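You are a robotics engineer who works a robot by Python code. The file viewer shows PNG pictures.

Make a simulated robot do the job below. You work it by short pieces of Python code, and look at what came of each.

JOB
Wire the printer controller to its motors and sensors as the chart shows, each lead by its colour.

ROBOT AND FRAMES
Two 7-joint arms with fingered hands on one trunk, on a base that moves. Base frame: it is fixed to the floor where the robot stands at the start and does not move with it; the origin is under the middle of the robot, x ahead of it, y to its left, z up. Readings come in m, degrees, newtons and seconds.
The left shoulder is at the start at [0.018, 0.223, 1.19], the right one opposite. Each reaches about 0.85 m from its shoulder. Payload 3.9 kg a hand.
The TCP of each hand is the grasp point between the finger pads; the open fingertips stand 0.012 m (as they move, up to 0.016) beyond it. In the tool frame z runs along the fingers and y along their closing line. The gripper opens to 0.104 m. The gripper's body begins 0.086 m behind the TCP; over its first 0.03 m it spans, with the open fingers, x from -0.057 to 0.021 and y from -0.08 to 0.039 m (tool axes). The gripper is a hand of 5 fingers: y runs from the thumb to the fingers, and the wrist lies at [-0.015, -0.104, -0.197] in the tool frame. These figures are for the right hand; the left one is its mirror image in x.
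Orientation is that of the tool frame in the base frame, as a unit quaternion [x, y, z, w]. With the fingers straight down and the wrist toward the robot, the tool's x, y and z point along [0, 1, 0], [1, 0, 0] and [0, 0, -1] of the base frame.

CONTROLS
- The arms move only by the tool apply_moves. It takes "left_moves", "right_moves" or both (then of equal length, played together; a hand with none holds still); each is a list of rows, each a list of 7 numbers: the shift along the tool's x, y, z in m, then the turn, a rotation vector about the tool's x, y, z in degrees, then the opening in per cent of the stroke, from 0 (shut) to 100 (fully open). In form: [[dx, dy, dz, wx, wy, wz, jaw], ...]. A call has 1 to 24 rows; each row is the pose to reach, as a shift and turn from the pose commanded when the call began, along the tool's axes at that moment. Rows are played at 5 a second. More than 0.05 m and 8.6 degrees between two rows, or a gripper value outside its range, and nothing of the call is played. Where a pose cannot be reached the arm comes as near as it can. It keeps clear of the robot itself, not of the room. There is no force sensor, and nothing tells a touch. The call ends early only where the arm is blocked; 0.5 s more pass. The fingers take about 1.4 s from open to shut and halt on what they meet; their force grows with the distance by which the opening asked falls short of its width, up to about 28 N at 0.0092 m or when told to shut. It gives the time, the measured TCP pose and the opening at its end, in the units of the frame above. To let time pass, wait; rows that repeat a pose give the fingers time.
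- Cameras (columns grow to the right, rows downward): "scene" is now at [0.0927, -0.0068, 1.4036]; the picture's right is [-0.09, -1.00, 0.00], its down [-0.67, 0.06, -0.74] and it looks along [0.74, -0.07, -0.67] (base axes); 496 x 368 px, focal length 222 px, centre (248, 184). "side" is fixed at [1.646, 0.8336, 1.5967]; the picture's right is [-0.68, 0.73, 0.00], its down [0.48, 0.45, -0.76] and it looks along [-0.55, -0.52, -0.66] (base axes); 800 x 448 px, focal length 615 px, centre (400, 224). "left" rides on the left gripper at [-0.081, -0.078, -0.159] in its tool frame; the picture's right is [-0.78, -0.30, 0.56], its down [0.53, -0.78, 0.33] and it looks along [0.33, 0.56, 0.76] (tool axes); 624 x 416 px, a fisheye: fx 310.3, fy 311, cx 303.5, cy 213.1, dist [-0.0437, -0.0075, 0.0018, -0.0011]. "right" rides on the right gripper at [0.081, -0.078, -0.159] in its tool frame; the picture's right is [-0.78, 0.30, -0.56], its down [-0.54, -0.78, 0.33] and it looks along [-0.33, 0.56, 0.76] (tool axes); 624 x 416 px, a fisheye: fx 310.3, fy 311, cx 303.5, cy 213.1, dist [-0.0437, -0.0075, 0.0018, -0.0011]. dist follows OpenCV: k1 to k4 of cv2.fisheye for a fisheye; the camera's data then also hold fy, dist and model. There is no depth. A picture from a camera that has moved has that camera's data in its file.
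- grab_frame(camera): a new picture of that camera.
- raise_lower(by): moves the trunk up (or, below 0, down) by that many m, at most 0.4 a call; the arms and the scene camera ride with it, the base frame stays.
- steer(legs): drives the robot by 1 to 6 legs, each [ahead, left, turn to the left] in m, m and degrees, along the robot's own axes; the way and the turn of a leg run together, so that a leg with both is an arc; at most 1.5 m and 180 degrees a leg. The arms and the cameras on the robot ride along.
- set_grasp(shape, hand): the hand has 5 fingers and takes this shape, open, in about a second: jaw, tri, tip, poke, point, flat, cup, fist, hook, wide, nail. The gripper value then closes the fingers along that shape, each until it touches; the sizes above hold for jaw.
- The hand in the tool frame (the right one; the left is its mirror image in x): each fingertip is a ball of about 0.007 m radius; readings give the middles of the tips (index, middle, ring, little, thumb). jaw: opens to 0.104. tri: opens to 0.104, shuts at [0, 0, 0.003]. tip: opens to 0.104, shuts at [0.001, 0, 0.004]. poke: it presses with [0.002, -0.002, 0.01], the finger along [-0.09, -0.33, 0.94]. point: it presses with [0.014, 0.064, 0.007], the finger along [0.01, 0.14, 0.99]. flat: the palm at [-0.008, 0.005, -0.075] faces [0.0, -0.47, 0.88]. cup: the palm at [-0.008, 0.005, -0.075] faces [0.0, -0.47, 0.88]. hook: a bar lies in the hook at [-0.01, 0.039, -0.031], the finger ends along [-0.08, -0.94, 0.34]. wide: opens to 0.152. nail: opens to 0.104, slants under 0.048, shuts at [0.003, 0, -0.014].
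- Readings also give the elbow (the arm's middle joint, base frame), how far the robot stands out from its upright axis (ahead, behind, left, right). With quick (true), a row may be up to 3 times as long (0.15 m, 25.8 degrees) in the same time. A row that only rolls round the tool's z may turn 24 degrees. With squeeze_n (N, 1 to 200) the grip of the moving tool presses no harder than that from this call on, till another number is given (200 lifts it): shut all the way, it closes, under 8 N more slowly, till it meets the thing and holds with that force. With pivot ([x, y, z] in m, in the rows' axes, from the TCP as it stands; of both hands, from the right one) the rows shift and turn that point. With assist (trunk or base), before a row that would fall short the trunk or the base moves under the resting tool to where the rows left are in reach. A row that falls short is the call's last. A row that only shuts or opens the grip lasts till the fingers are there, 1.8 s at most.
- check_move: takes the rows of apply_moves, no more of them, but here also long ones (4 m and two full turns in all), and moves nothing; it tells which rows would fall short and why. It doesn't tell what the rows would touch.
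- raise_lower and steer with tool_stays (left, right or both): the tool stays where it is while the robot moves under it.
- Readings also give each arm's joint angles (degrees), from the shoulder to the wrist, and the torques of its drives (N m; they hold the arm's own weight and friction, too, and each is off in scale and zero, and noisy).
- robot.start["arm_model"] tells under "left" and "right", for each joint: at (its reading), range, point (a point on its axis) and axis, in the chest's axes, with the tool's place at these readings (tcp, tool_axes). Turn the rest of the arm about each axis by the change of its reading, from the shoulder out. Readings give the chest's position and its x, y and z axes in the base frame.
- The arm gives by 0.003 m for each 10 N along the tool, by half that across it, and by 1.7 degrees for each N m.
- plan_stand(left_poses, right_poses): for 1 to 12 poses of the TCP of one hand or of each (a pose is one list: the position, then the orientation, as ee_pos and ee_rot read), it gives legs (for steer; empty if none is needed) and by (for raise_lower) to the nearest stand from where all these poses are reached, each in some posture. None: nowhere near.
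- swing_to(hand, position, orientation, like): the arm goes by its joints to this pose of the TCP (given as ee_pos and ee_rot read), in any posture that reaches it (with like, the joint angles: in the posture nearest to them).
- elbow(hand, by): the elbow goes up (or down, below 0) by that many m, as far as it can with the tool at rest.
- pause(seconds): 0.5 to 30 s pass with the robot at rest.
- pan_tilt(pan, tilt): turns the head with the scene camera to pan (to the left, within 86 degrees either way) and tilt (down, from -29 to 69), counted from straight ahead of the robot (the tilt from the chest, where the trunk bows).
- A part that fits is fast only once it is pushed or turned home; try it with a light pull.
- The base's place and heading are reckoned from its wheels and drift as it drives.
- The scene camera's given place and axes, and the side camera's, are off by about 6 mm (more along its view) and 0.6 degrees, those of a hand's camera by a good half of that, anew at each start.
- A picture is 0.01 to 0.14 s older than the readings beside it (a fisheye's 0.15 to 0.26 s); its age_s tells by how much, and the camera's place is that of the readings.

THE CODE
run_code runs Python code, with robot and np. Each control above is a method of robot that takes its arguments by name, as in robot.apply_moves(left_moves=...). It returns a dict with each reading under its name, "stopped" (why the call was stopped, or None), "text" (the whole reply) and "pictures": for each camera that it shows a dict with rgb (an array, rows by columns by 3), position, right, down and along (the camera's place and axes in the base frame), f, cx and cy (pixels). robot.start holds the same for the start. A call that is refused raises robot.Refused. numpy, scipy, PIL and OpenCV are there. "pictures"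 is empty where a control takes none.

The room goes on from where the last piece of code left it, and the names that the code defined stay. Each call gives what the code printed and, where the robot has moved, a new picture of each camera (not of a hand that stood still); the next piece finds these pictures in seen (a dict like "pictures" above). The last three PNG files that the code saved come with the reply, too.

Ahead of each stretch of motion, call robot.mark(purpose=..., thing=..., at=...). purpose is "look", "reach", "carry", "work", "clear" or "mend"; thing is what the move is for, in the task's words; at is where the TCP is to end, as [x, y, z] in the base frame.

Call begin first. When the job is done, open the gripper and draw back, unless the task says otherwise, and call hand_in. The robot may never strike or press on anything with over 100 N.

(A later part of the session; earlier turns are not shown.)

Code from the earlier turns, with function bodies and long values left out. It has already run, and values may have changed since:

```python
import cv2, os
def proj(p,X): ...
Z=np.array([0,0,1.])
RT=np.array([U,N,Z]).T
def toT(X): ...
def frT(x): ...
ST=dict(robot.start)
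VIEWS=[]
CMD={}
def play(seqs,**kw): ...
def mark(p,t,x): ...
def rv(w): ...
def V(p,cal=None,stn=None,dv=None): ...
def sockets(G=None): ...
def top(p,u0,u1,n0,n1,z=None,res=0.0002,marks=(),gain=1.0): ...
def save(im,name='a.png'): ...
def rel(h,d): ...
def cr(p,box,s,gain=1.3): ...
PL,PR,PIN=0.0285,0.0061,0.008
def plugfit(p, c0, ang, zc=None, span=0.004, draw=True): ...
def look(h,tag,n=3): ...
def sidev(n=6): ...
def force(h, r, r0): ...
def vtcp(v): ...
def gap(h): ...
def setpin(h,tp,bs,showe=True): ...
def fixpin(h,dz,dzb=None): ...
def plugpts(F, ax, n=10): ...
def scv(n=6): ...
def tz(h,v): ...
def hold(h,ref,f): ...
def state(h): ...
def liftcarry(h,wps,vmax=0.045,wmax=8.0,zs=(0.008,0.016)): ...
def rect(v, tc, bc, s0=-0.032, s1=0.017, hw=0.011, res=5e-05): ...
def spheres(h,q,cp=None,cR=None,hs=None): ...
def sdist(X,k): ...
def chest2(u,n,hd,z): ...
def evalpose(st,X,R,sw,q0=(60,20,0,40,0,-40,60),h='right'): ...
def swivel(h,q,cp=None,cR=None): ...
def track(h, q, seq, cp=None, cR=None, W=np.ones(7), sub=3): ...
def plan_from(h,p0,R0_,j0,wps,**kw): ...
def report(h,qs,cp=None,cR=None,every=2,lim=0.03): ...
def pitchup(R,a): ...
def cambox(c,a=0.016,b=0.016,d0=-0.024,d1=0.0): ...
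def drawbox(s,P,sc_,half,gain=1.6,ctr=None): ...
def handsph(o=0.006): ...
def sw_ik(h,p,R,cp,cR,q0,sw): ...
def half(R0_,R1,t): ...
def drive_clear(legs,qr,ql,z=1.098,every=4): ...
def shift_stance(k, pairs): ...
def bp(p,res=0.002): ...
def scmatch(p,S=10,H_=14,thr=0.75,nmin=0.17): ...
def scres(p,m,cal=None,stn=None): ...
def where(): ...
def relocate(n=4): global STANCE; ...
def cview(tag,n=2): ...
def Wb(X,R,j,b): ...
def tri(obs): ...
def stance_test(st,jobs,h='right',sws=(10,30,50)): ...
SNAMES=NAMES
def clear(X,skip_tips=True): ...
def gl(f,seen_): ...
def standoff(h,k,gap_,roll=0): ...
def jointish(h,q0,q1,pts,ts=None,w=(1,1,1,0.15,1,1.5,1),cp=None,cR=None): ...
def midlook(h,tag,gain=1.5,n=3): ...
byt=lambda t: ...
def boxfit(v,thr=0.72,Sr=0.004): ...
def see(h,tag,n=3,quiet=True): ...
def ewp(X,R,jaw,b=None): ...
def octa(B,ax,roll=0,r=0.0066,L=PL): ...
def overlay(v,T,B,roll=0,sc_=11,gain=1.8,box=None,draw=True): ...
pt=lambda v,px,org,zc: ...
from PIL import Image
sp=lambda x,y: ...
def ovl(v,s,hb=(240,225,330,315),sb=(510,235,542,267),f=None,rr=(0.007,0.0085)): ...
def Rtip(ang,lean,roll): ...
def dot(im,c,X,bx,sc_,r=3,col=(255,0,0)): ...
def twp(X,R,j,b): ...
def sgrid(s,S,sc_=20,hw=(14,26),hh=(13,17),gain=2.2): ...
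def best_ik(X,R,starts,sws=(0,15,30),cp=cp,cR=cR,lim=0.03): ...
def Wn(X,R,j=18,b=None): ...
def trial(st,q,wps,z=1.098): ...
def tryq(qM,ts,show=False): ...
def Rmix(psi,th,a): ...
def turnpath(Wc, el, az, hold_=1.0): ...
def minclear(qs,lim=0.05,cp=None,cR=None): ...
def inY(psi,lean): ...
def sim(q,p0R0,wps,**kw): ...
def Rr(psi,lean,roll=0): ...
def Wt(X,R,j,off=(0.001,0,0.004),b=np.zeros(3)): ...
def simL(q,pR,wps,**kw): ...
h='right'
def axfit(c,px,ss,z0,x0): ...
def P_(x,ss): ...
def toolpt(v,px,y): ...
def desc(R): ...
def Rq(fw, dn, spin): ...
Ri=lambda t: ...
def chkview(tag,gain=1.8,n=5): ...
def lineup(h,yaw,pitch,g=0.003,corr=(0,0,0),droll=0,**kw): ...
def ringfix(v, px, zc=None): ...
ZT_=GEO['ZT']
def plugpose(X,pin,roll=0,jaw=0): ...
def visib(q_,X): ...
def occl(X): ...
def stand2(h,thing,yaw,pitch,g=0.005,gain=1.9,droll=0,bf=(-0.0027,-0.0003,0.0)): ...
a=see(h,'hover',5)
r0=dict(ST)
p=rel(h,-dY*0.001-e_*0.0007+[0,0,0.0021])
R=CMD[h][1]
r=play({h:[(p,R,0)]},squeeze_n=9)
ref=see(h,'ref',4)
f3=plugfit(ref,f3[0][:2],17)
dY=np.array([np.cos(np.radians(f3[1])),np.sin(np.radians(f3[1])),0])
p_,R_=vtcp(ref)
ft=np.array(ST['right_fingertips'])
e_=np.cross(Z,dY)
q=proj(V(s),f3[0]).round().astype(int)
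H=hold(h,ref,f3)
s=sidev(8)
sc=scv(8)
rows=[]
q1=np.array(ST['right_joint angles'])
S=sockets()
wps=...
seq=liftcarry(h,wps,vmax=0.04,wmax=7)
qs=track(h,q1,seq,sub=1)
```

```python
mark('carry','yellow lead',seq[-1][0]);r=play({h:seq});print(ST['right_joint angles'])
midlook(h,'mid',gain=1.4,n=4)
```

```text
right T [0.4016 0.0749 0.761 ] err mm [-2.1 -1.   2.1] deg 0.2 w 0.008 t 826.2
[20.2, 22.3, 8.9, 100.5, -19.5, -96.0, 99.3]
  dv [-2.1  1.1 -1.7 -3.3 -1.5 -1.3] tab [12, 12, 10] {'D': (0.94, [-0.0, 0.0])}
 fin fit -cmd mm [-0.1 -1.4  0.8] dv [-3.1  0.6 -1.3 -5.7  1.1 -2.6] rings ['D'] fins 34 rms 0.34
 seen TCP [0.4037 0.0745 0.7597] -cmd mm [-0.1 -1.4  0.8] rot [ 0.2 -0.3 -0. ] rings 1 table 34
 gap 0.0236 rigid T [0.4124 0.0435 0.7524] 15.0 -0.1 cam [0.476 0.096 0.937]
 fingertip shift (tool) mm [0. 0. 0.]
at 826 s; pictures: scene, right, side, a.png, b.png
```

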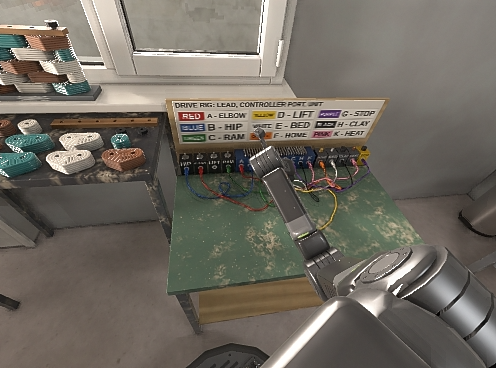

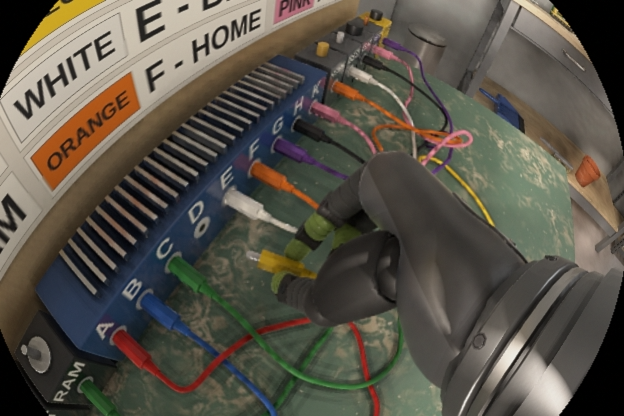

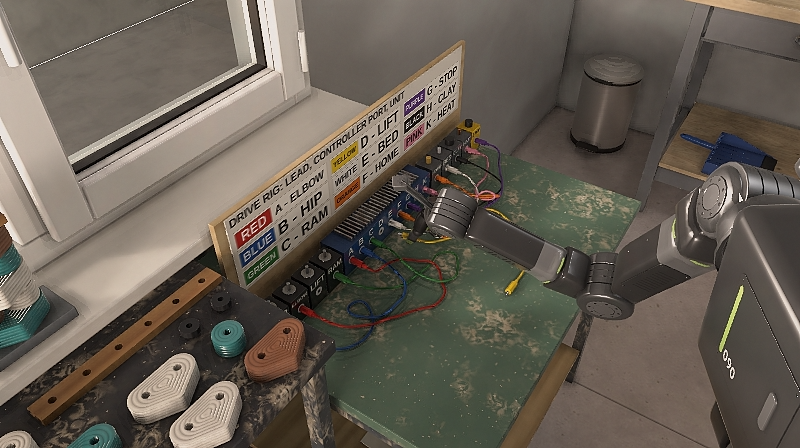

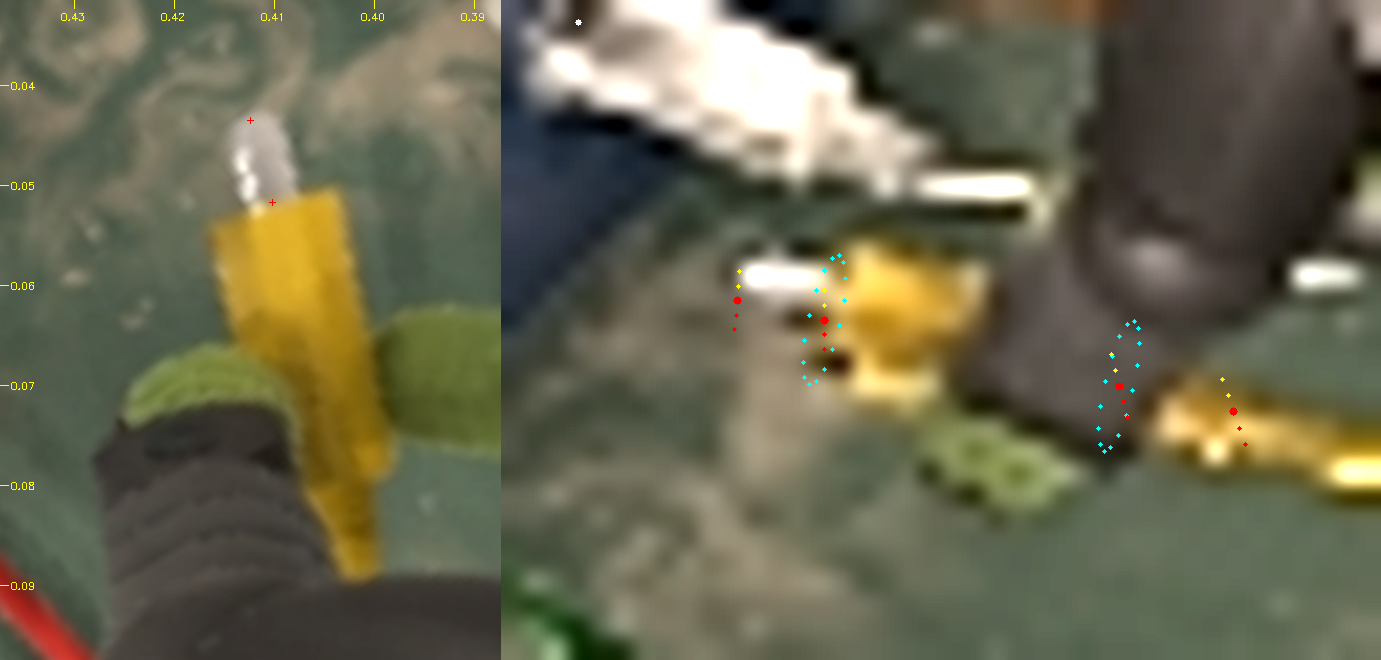

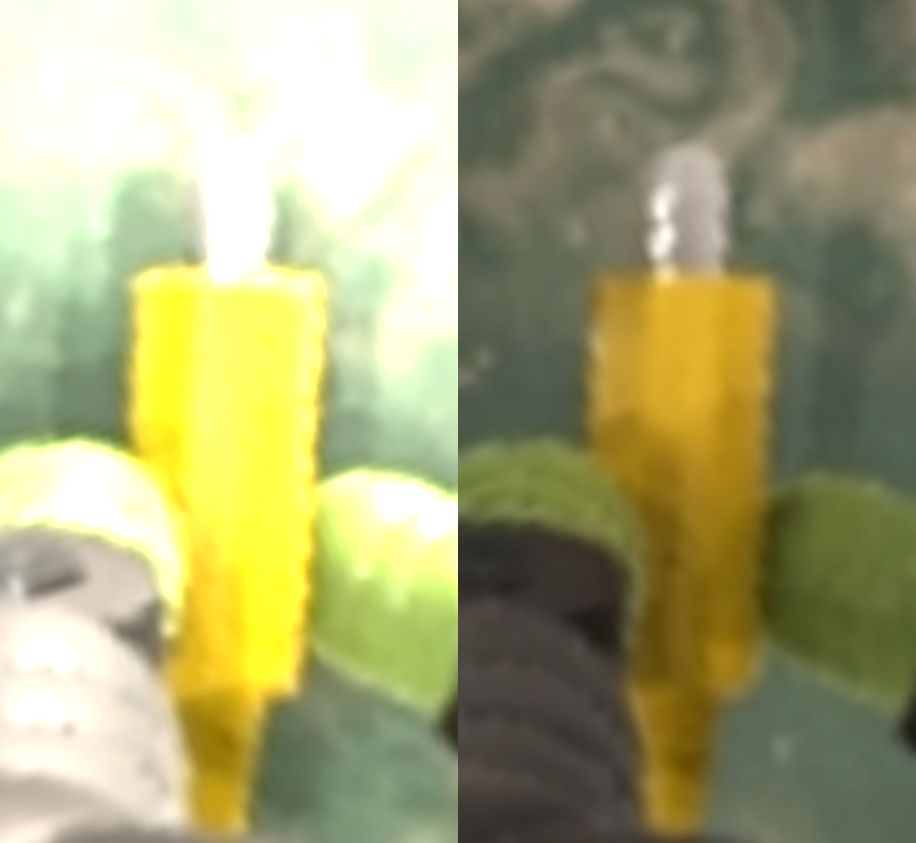

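```python
setpin(h,(254,113),(274,205),showe=False);fixpin(h,0,0)
T,B,y_,p_=state(h);print(T,B,y_,p_)
s=sidev(24);cs=V(s)
def sidebig(s,items,bx,sc_=16,gain=1.35):
    cs=V(s);im=np.clip(np.array(Image.fromarray(s['rgb']).crop(bx).resize(((bx[2]-bx[0])*sc_,(bx[3]-bx[1])*sc_),Image.BICUBIC))*gain,0,255).astype(np.uint8)
    def dot(X,r,col): q=(proj(cs,X)+.5-bx[:2])*sc_;cv2.circle(im,(int(q[0]),int(q[1])),r,col,-1)
    for B_,ax in items:
        for X in plugpts(B_,ax,16): dot(X,2,(0,255,255))
        for t in(0.0093,0,-PL,-PL-0.011): dot(B_+ax*t,3,(255,0,0))
    for X in sockets().values(): dot(X,3,(255,0,255))
    return im
ax=(T-B)/np.linalg.norm(T-B);q=proj(cs,B).round().astype(int);bx=(q[0]-42,q[1]-24,q[0]+32,q[1]+20)
N_=np.array([0,-1.,0])
save(sidebig(s,[(B,ax)]+[(S[k]+[0,0.0003,0],N_) for k in 'EC'],bx),'a.png');save(sidebig(s,[],bx),'b.png')
```

```text
tip-socket [ 2.8 42.8 13.6]
[0.412  0.0428 0.7524] [0.41   0.052  0.7524] 12.264773727892743 0.0
at 826 s; pictures: a.png, b.png
```

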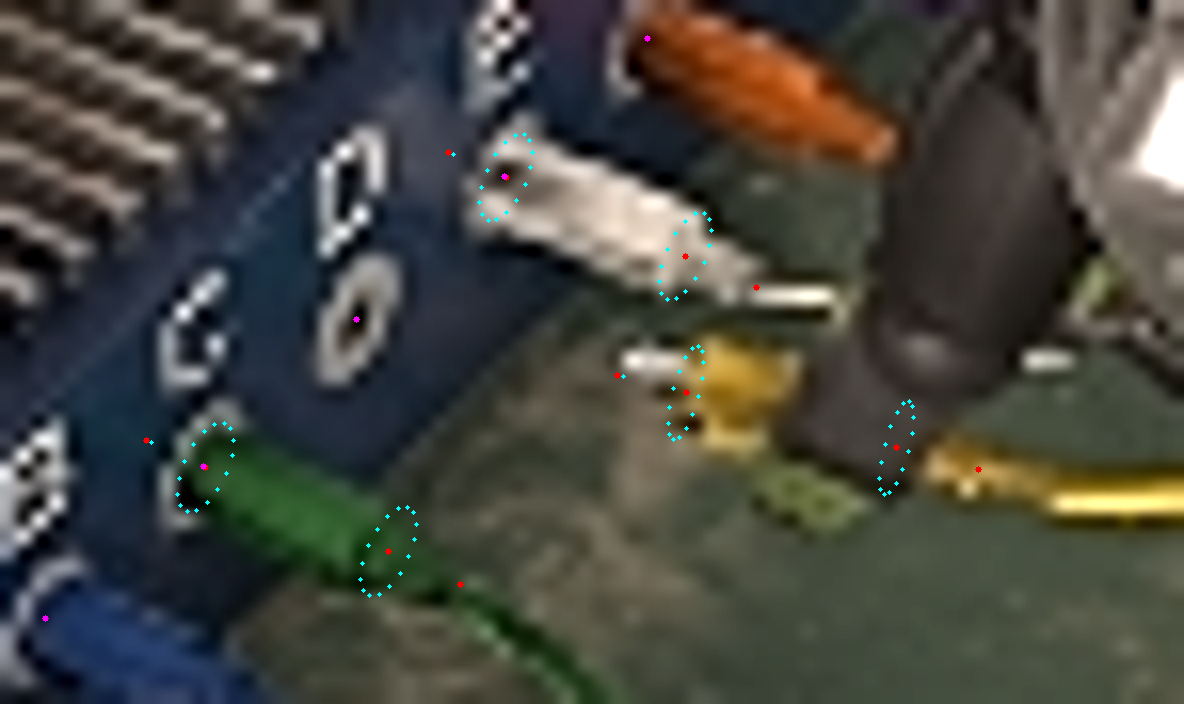

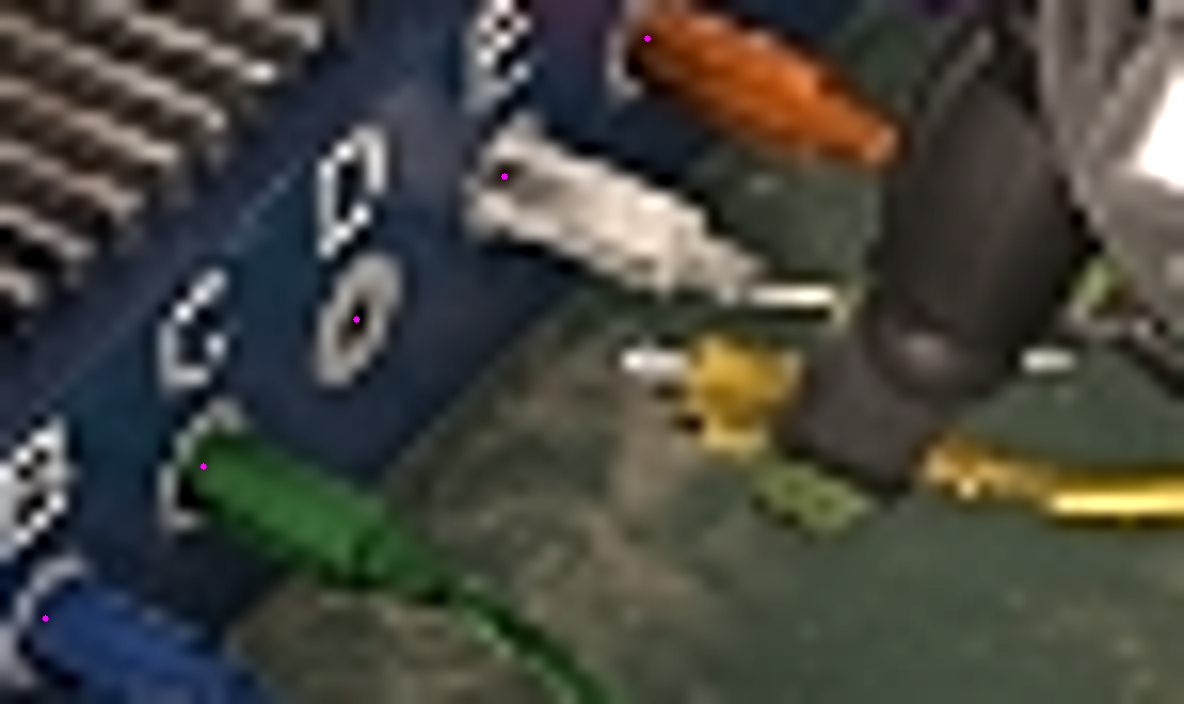

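```python
v=H['v'];v2=look(h,'mid2',12)
A=[rect(x,H['tip0'],H['base0'],s0=-0.042,s1=0.016,hw=0.02,res=0.00007).astype(np.float32) for x in(ref,{**v,'rgb':v2['rgb']})]
A=[np.clip(x/np.percentile(x[...,0],97)*235,0,255).astype(np.uint8) for x in A]
for x in A:
    for yy in range(0,x.shape[0],50): x[yy,::6]=(0,255,255)
    for xx in range(0,x.shape[1],50): x[::6,xx]=(0,255,255)
save(np.hstack(A),'a.png')
def yel(x):
    x=x.astype(np.float32)+4;return np.log(x[...,0]/x[...,1])*2+np.log(x[...,0]/x[...,2])*0.5
Y=[yel(rect(x,H['tip0'],H['base0'],s0=-0.042,s1=0.016,hw=0.02,res=0.00007)) for x in(ref,{**v,'rgb':v2['rgb']})]
for y in Y:
    out=[]
    for rr in((260,320),(330,380),(580,620)):
        pr=y[rr[0]:rr[1]].mean(0);pk_=np.median(pr[240:330]);
        lo=np.median(pr[120:170]);hi=np.median(pr[400:450])
        i0=np.where(pr>(pk_+lo)/2)[0];i1=np.where(pr>(pk_+hi)/2)[0];out.append((i0[i0>150][0],i1[i1<430][-1]))
    pr=y[:,[*range(215,240),*range(335,360)]].mean(1);i0=np.where(pr>(np.median(pr[270:330])+np.median(pr[120:180]))/2)[0]
    print(out,'front',i0[i0>150][0])
```

```text
[(np.int64(189), np.int64(377)), (np.int64(184), np.int64(378)), (np.int64(233), np.int64(363))] front 233
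[(np.int64(192), np.int64(374)), (np.int64(186), np.int64(371)), (np.int64(237), np.int64(354))] front 232
at 826 s; pictures: a.png
```

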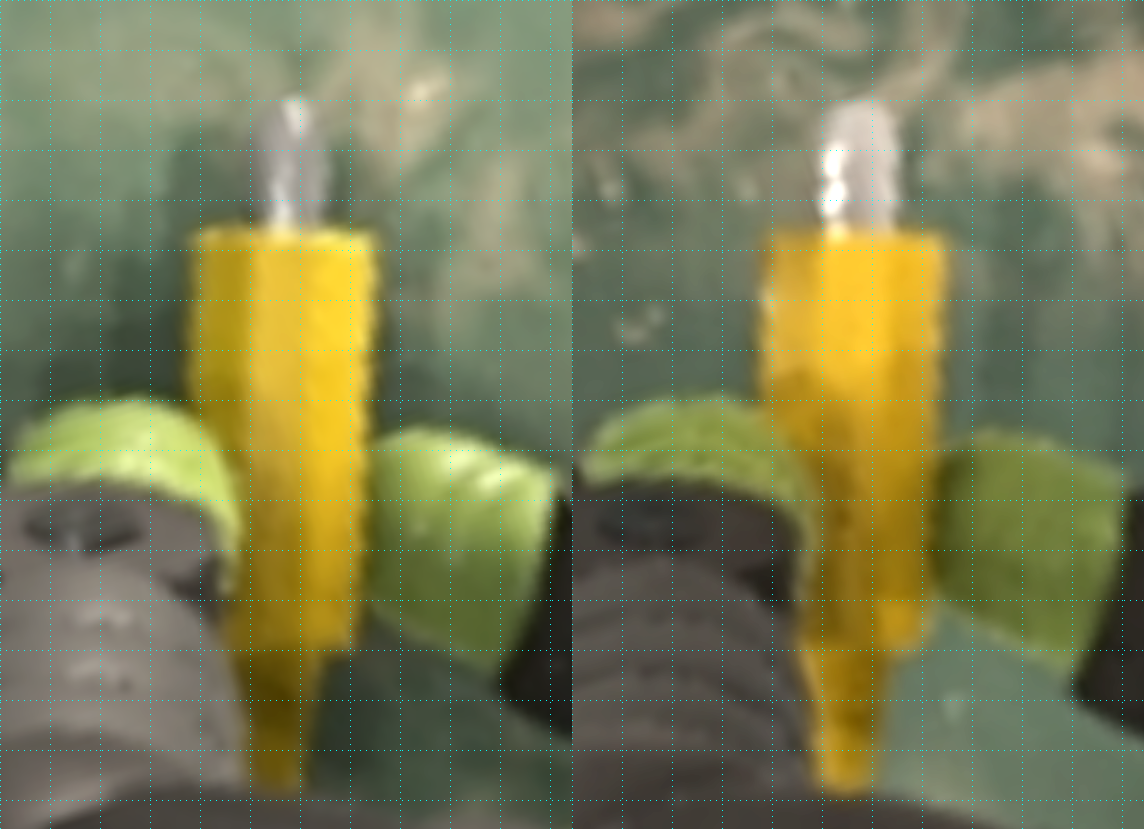

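```python
fixpin(h,1.3,1.1)
v=stand2(h,'yellow lead',12.4,0.8,g=0.005,gain=1.7,bf=(-0.0012,-0.001,0.0003))
T,B,y_,p_=state(h);ax=(T-B)/np.linalg.norm(T-B);s=sidev(24);q=proj(V(s),B).round().astype(int);bx=(q[0]-24,q[1]-18,q[0]+26,q[1]+18)
save(np.hstack([sidebig(s,[(B,ax)],bx,14,1.5),sidebig(s,[],bx,14,1.5)]),'c.png')
```

```text
tip-socket [ 3.2 43.1 14.9]
{'boxes': (0.027, 'thumb', 4)} [ 31.  19.   6.  83. -28. -97. 109.]
 right T [0.4067 0.0369 0.7455] err mm [-1.3 -1.7  0.8] deg 0.23 w 0.008 t 827.7
 fin fit -cmd mm [-1.3  1.4  1. ] dv [ 3.3  1.9  0.7 -2.6  2.5 -3.4] rings [] fins 32 rms 0.25
 seen TCP [0.4067 0.04   0.7457] -cmd mm [-1.3  1.4  1. ] rot [0.1 0.  0.2] rings 0 table 21
 model tip [-0.7  7.6  0.5] 0.5 0.4 0.0236
at 828 s; pictures: scene, right, side, a.png, b.png, c.png
```

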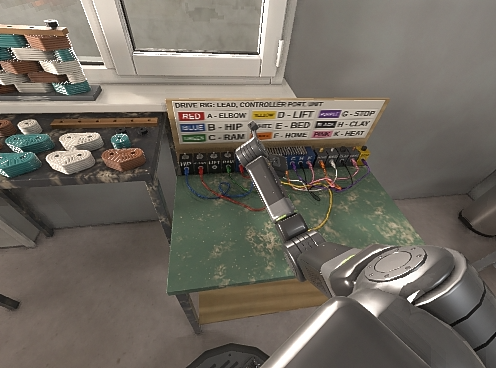

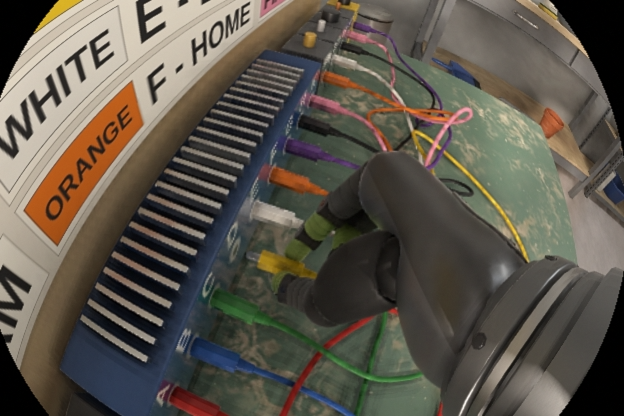

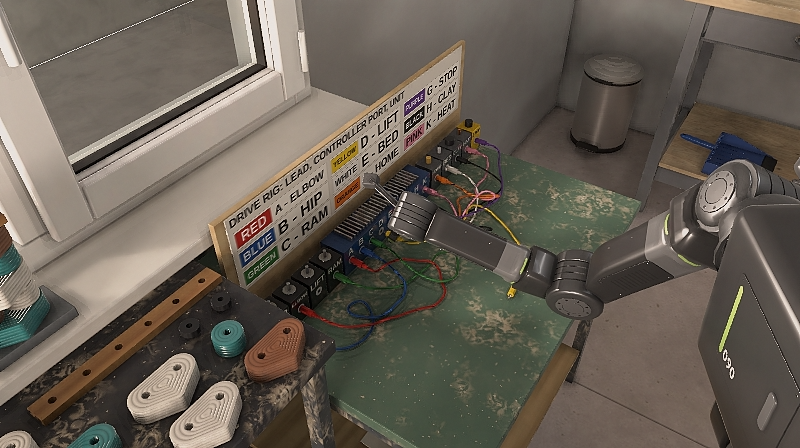

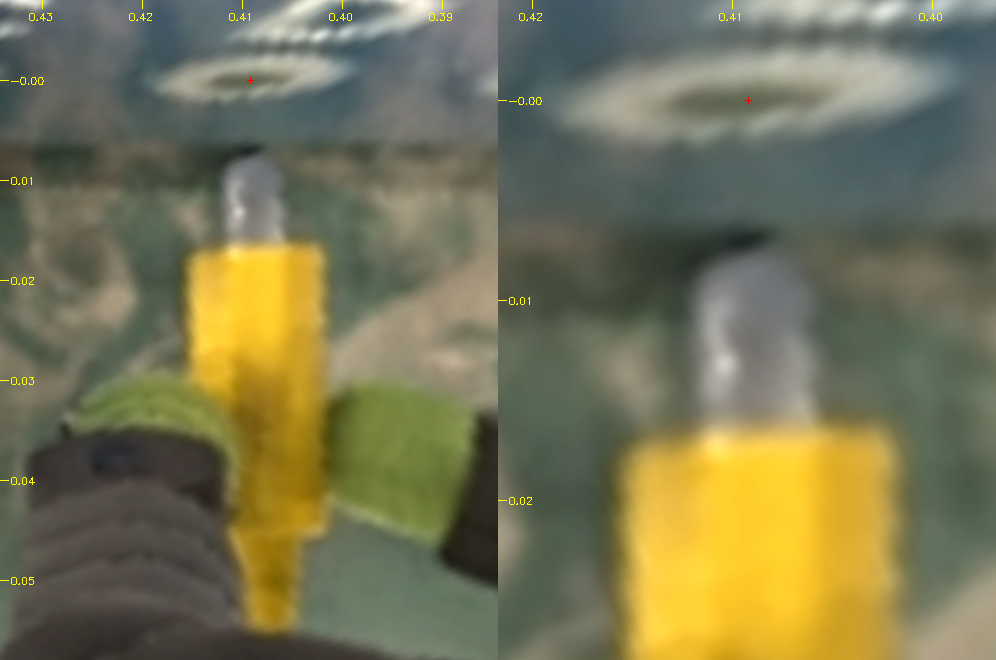

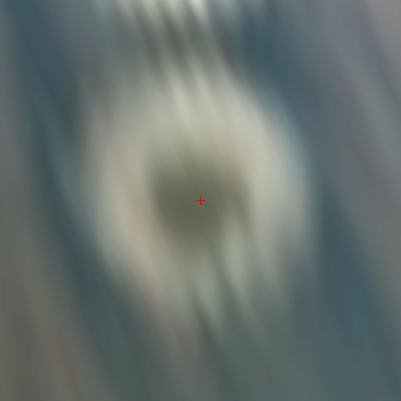

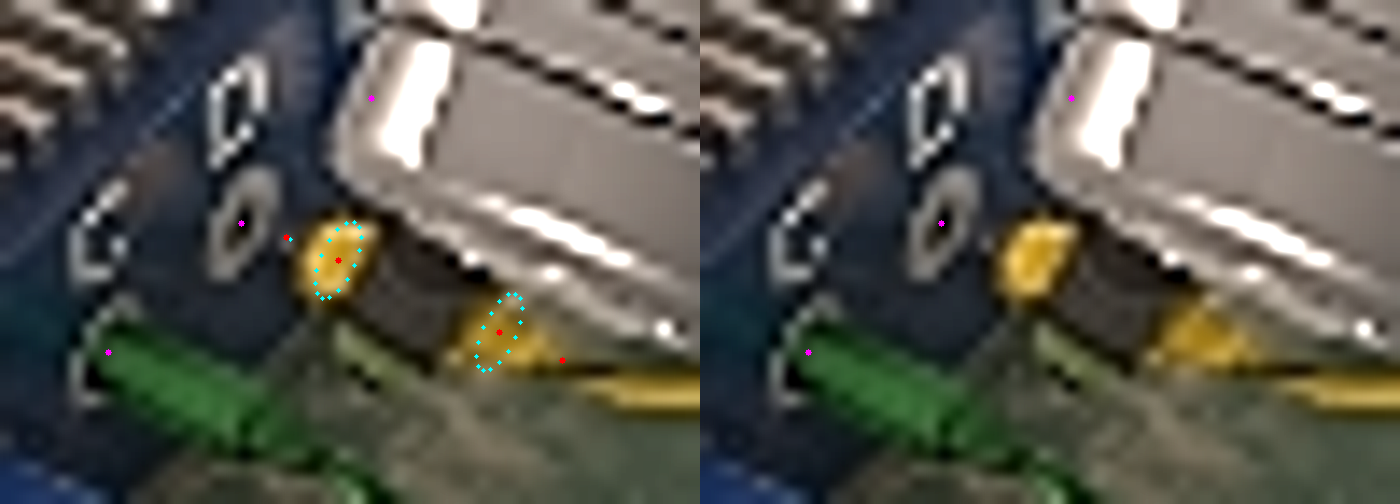

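```python
H['r0']=dict(ST);R=CMD[h][1];mark('work','plug yellow lead into D',rel(h,[0.0003,-0.0108,-0.0003]))
r=play({h:[(rel(h,[0.0003,-d,-0.0003]),R,0) for d in(0.004,0.008,0.0108)]});H['F']=force(h,r,H['r0']);print(H['F'],gap(h),ST['right_fingertips'][0],ST['right_fingertips'][4])
v=chkview('in',gain=1.7)
T,B,y_,p_=state(h);ax=(T-B)/np.linalg.norm(T-B);s=sidev(16);q=proj(V(s),B).round().astype(int);bx=(q[0]-24,q[1]-18,q[0]+26,q[1]+18)
save(np.hstack([sidebig(s,[(B,ax)],bx,14,1.5),sidebig(s,[],bx,14,1.5)]),'c.png')
```

```text
right T [0.4043 0.0284 0.745 ] err mm [-4.   0.5  0.6] deg 0.23 w 0.0067 t 828.7
[ 1.  -3.9  0.2] 0.0225 [0.0006, 0.0107, 0.0037] [0.0001, -0.0118, 0.0029]
 fin fit -cmd mm [-1.9  0.5  0.5] dv [ 0.4  0.7 -0.6 -0.5  0.4 -2.3] rings [] fins 32 rms 0.17
 seen TCP [0.4064 0.0283 0.7449] -cmd mm [-1.9  0.5  0.5] rot [0.1 0.1 0.1] rings 0 table 24
 model tip [-0.9 -4.1 -0.4] 0.5 0.4 0.0225
at 829 s; pictures: scene, right, side, a.png, c.png
```

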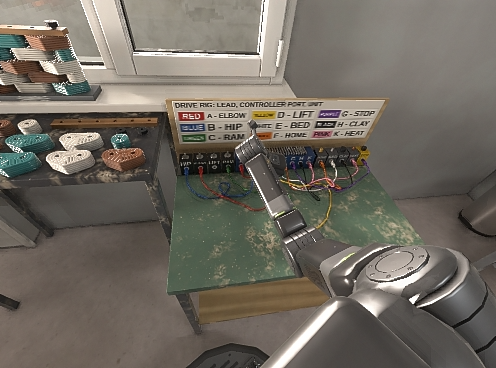

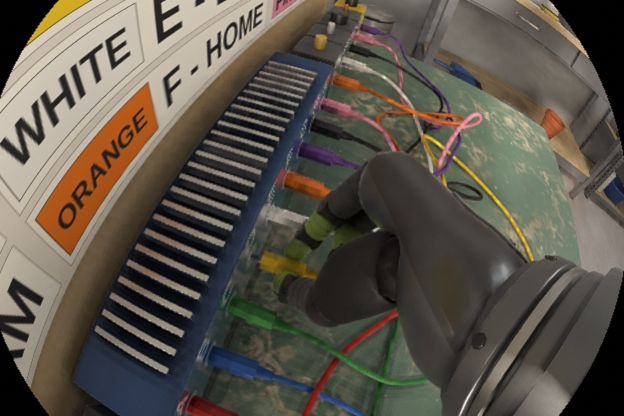

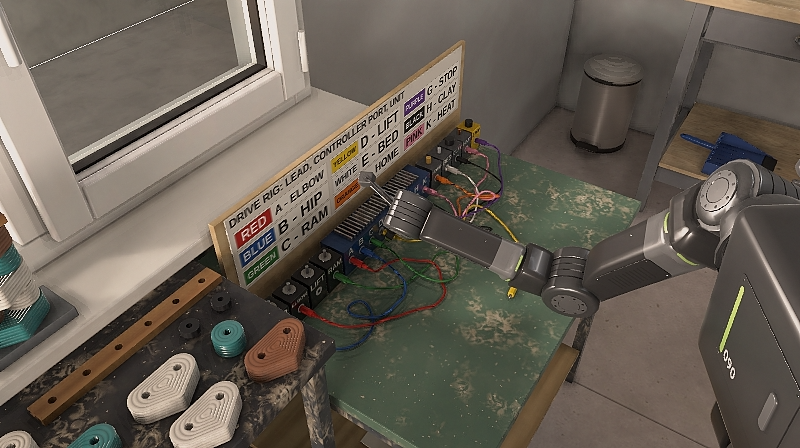

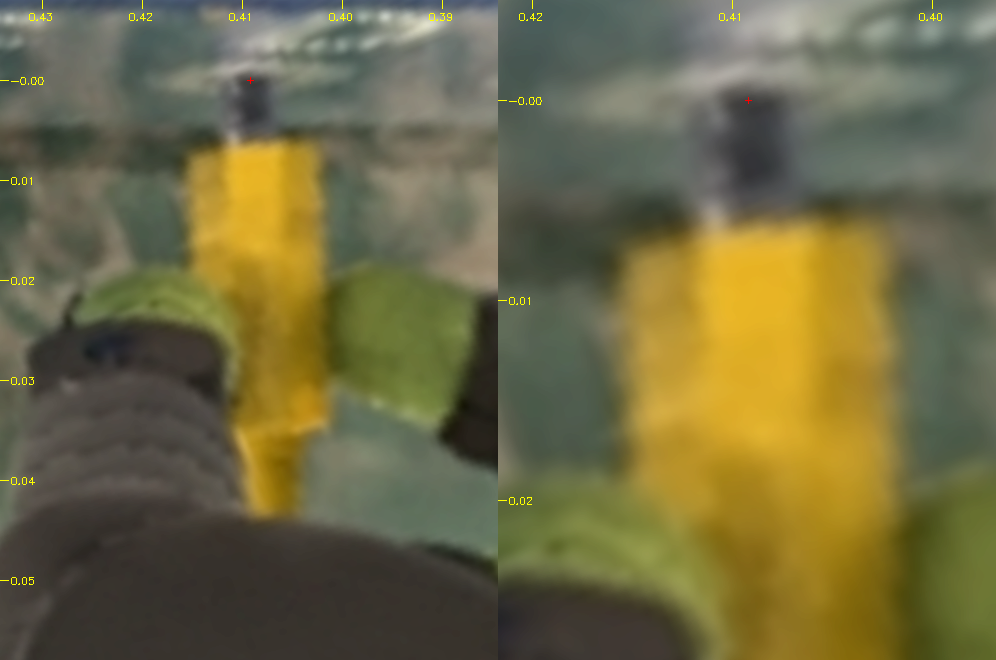

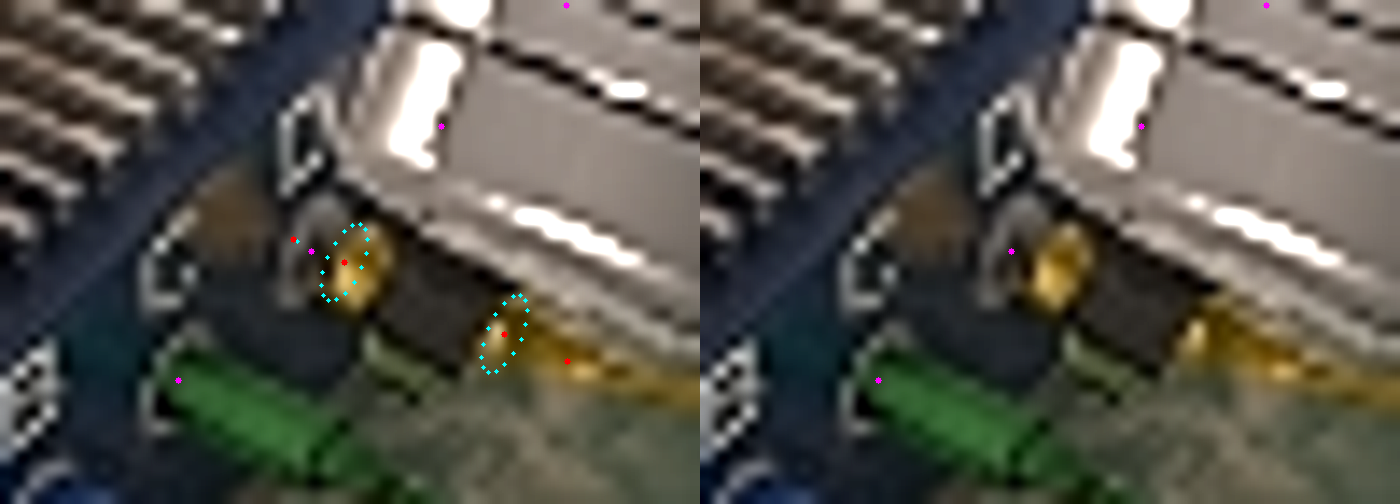

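```python
R=CMD[h][1];mark('work','press yellow lead home',rel(h,[0.0008,-0.013,-0.0006]))
r=play({h:[(rel(h,[0.0008*t,-d,-0.0006*t]),R,0) for t,d in((0.6,0.0015),(1,0.0045),(1,0.008))]},squeeze_n=14);H['F']=force(h,r,H['r0']);print(H['F'],gap(h),ST['right_fingertips'][0],ST['right_fingertips'][4])
v=chkview('in2',gain=1.7);tz(h,v)
s=sidev(16);save(sidebig(s,[],bx,14,1.5),'c.png')
```

```text
right T [0.405  0.024  0.7452] err mm [-4.1  4.2  1.4] deg 0.41 w 0.0049 t 829.9
[  2.9 -13.6  -1.4] 0.0204 [0.0008, 0.0108, 0.0046] [-0.0024, -0.0091, 0.0015]
 fin fit -cmd mm [-3.3  4.4  1.5] dv [ 1.   0.6 -1.2  0.6  0.4 -1.9] rings [] fins 32 rms 0.19
 seen TCP [0.4058 0.0242 0.7453] -cmd mm [-3.3  4.4  1.5] rot [ 0.3  0.3 -0.1] rings 0 table 26
 model tip [-1.6 -8.2 -0.1] 0.3 0.2 0.0204
 tips z [42.6 44.2] gap 0.0204 [0.0008, 0.0108, 0.0046] [-0.0024, -0.0091, 0.0015]
at 830 s; pictures: scene, right, side, a.png, c.png
```

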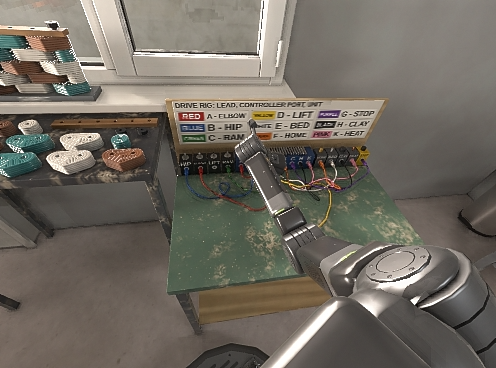

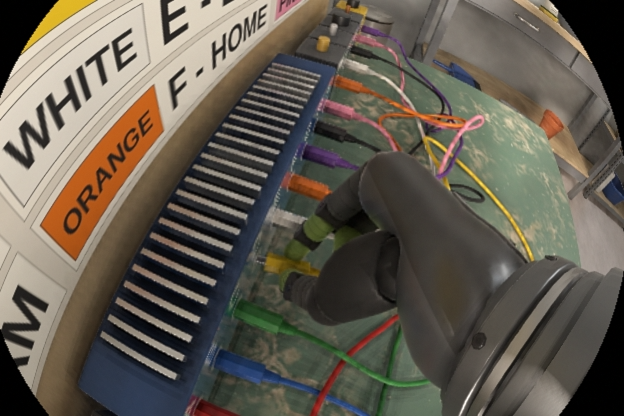

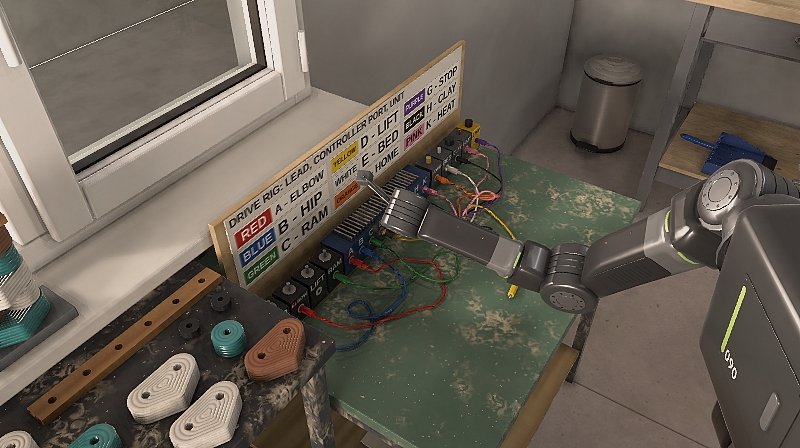

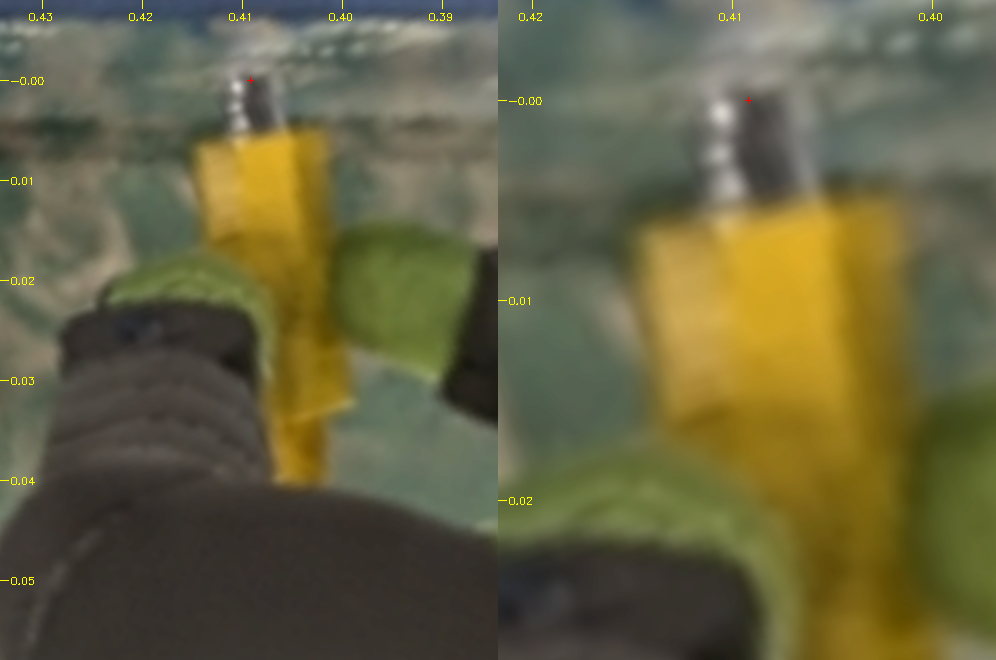

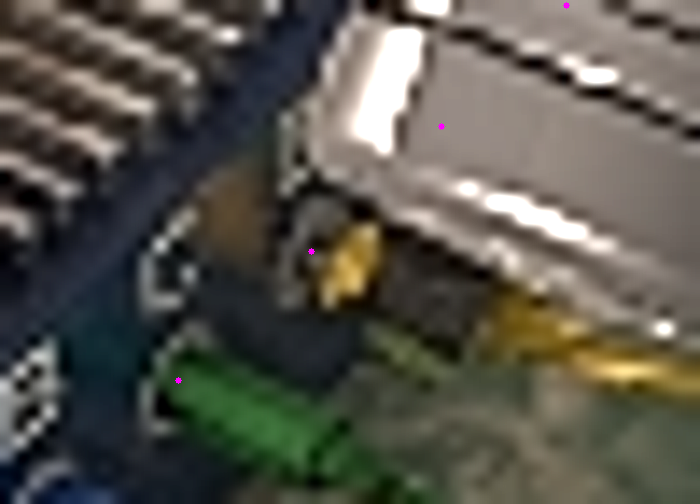

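```python
R=CMD[h][1];mark('work','press yellow lead home',rel(h,[0.003,-0.001,-0.0008]))
r=play({h:[(rel(h,np.array([0.003,-0.001,-0.0008])*t),R,0) for t in(0.55,1)]});H['F']=force(h,r,H['r0']);print(H['F'],gap(h),ST['right_fingertips'][0],ST['right_fingertips'][4])
v=chkview('in3',gain=1.7);tz(h,v)
s=sidev(16);save(sidebig(s,[],bx,14,1.5),'c.png')
```

```text
right T [0.4066 0.0243 0.7453] err mm [-5.5  5.5  2.3] deg 0.57 w 0.004 t 830.5
[  4.  -17.3  -2. ] 0.0204 [0.0008, 0.0108, 0.0046] [-0.0024, -0.0091, 0.0015]
 fin fit -cmd mm [-6.   5.1  2.2] dv [ 1.1  0.4 -1.2 -1.2  0.8 -2.9] rings [] fins 32 rms 0.16
 seen TCP [0.4061 0.0239 0.7453] -cmd mm [-6.   5.1  2.2] rot [ 0.4  0.3 -0.1] rings 0 table 31
 model tip [-1.4 -8.5 -0.2] 0.2 0.2 0.0204
 tips z [42.5 44.1] gap 0.0204 [0.0008, 0.0108, 0.0046] [-0.0024, -0.0091, 0.0015]
at 831 s; pictures: scene, side, a.png, c.png
```

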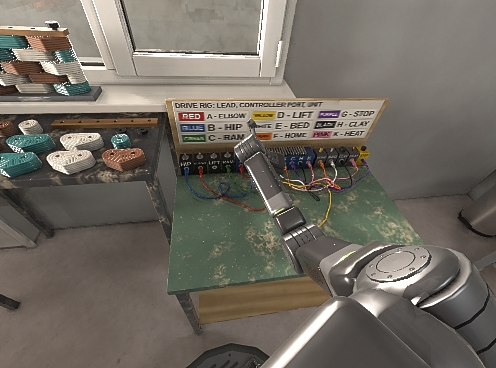

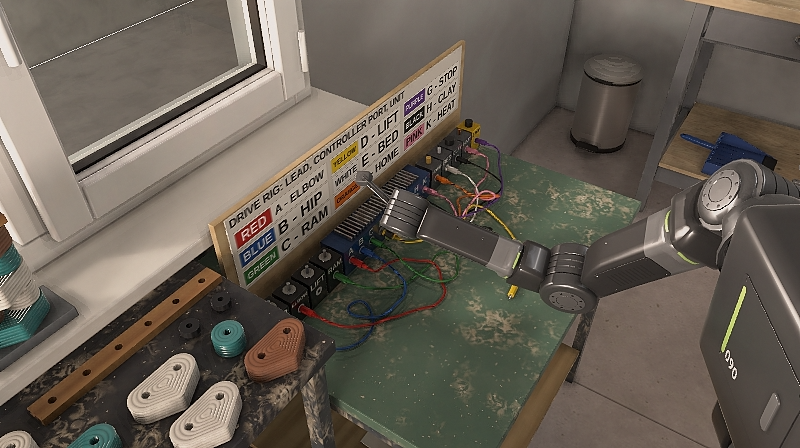

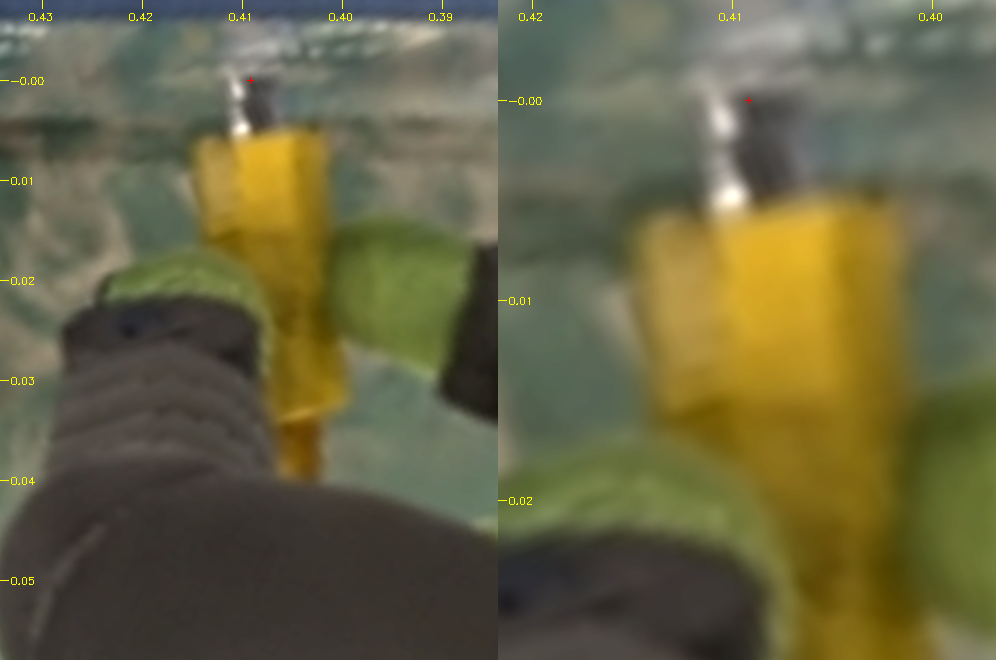

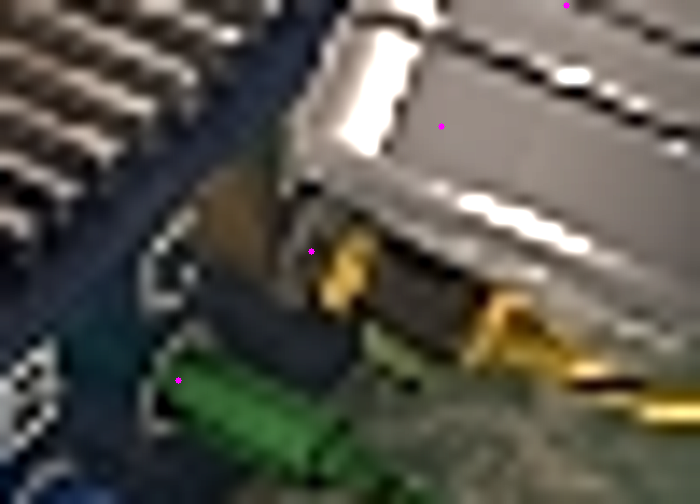

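```python
def pivot_rows(h,Xp,w,d,n=3):
    # turn the commanded pose about rig point Xp by rotation vector w (deg, rig axes) and shift by d
    p0=toT(CMD[h][0]);R0_=CMD[h][1];out=[]
    for i in range(1,n+1):
        t=i/n;Q=rv(np.radians(np.array(w,float))*t);out.append((frT(Xp+Q@(p0-Xp)+np.array(d)*t),RT@Q@RT.T@R0_,0))
    return out
Xp=S['D']-v['bias']
seq=pivot_rows(h,Xp,[0,0,-7],[0,0.0025,0],3);qs=track(h,np.array(ST['right_joint angles']),seq,sub=1);print(minclear(qs,0.03),qs[-1].round())
mark('work','press yellow lead home',seq[-1][0]);r=play({h:seq});H['F']=force(h,r,H['r0']);print(H['F'],gap(h),ST['right_fingertips'][0],ST['right_fingertips'][4])
v=chkview('in4',gain=1.7);tz(h,v)
s=sidev(16);save(sidebig(s,[],bx,14,1.5),'c.png')
```

```text
{'boxes': (0.007, 'thumb', 2)} [ 38.  18.   5.  73. -31. -98. 116.]
 right T [0.4092 0.0224 0.7483] err mm [-5.8  0.9  5.3] deg 0.2 w 0.0042 t 831.6
[ 6.1 -3.2 -3.5] 0.011 [0.0018, 0.0072, 0.0039] [0.0033, -0.0033, 0.001]
 fin fit -cmd mm [-4.   2.3  2.2] dv [ 1.3  2.1  0.8 -5.2 -0.1 -8.5] rings [] fins 30 rms 0.23
 seen TCP [0.4111 0.0238 0.7452] -cmd mm [-4.   2.3  2.2] rot [0.2 0.1 0.2] rings 0 table 21
 model tip [-0.2 -8.6 -0.2] -6.5 0.3 0.011
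 tips z [43.6 47. ] gap 0.011 [0.0018, 0.0072, 0.0039] [0.0033, -0.0033, 0.001]
at 832 s; pictures: scene, right, side, a.png, c.png
```

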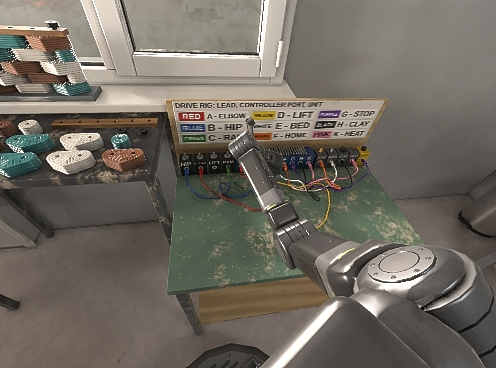

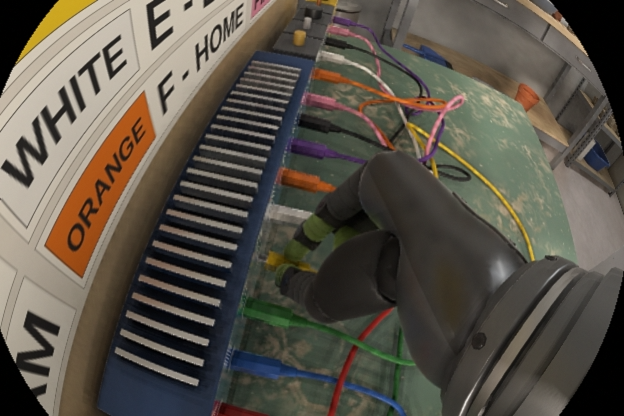

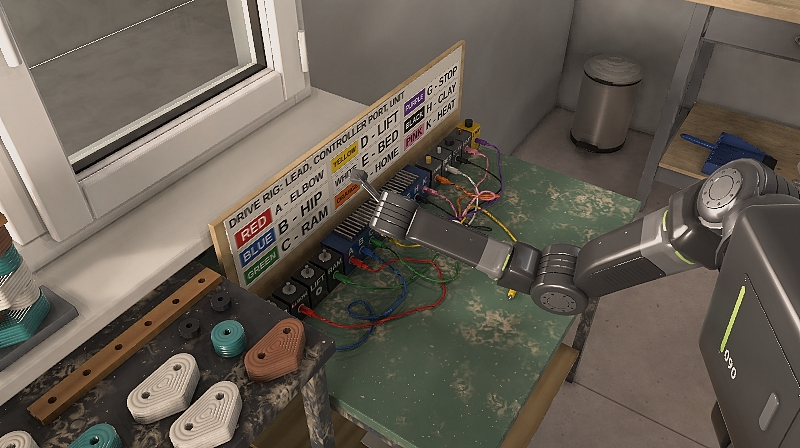

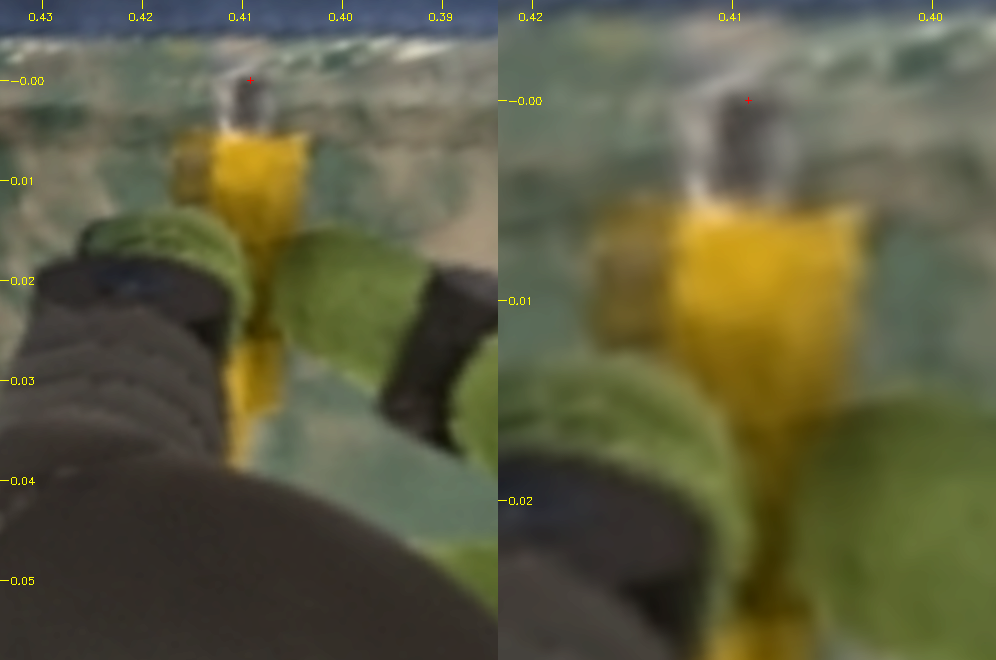

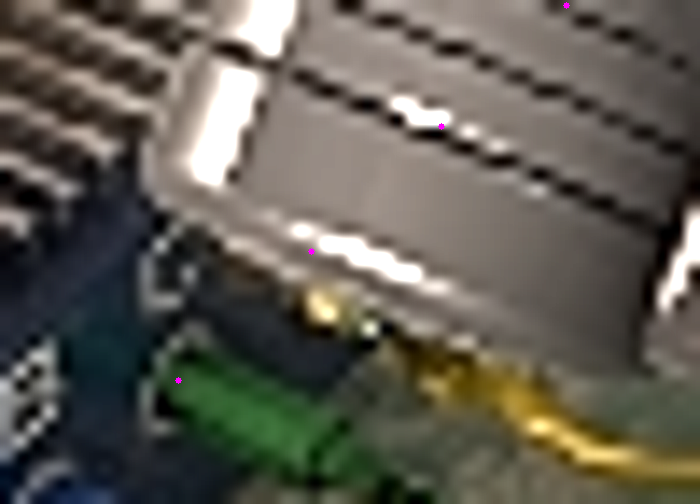

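```python
R=CMD[h][1];p=rel(h,[-0.005,0.002,0.001]);mark('mend','yellow lead',p)
r=play({h:[(p,R,14)]});print(gap(h),ST['right_fingertips'][0],ST['right_fingertips'][4])
v=chkview('open',gain=1.7);tz(h,v)
s=sidev(16);save(sidebig(s,[],(bx[0],bx[1],bx[2]+14,bx[3]+10),14,1.5),'c.png')
```

```text
right T [0.4083 0.023  0.7451] err mm [-1.8 -0.5  1.1] deg 0.35 w 0.0157 t 833.1
0.0302 [0.0009, 0.0154, 0.0034] [0.0, -0.0148, 0.0032]
 fin fit -cmd mm [-1.1 -0.8  0.3] dv [ 0.7  0.8  0.1  0.1  1.5 -3.9] rings [] fins 32 rms 0.19
 seen TCP [0.409  0.0227 0.7443] -cmd mm [-1.1 -0.8  0.3] rot [0.3 0.1 0.2] rings 0 table 24
 model tip [-2.3 -9.7 -1.1] -6.4 0.3 0.0302
 tips z [42.6 42.9] gap 0.0302 [0.0009, 0.0154, 0.0034] [0.0, -0.0148, 0.0032]
at 833 s; pictures: scene, right, side, a.png, c.png
```

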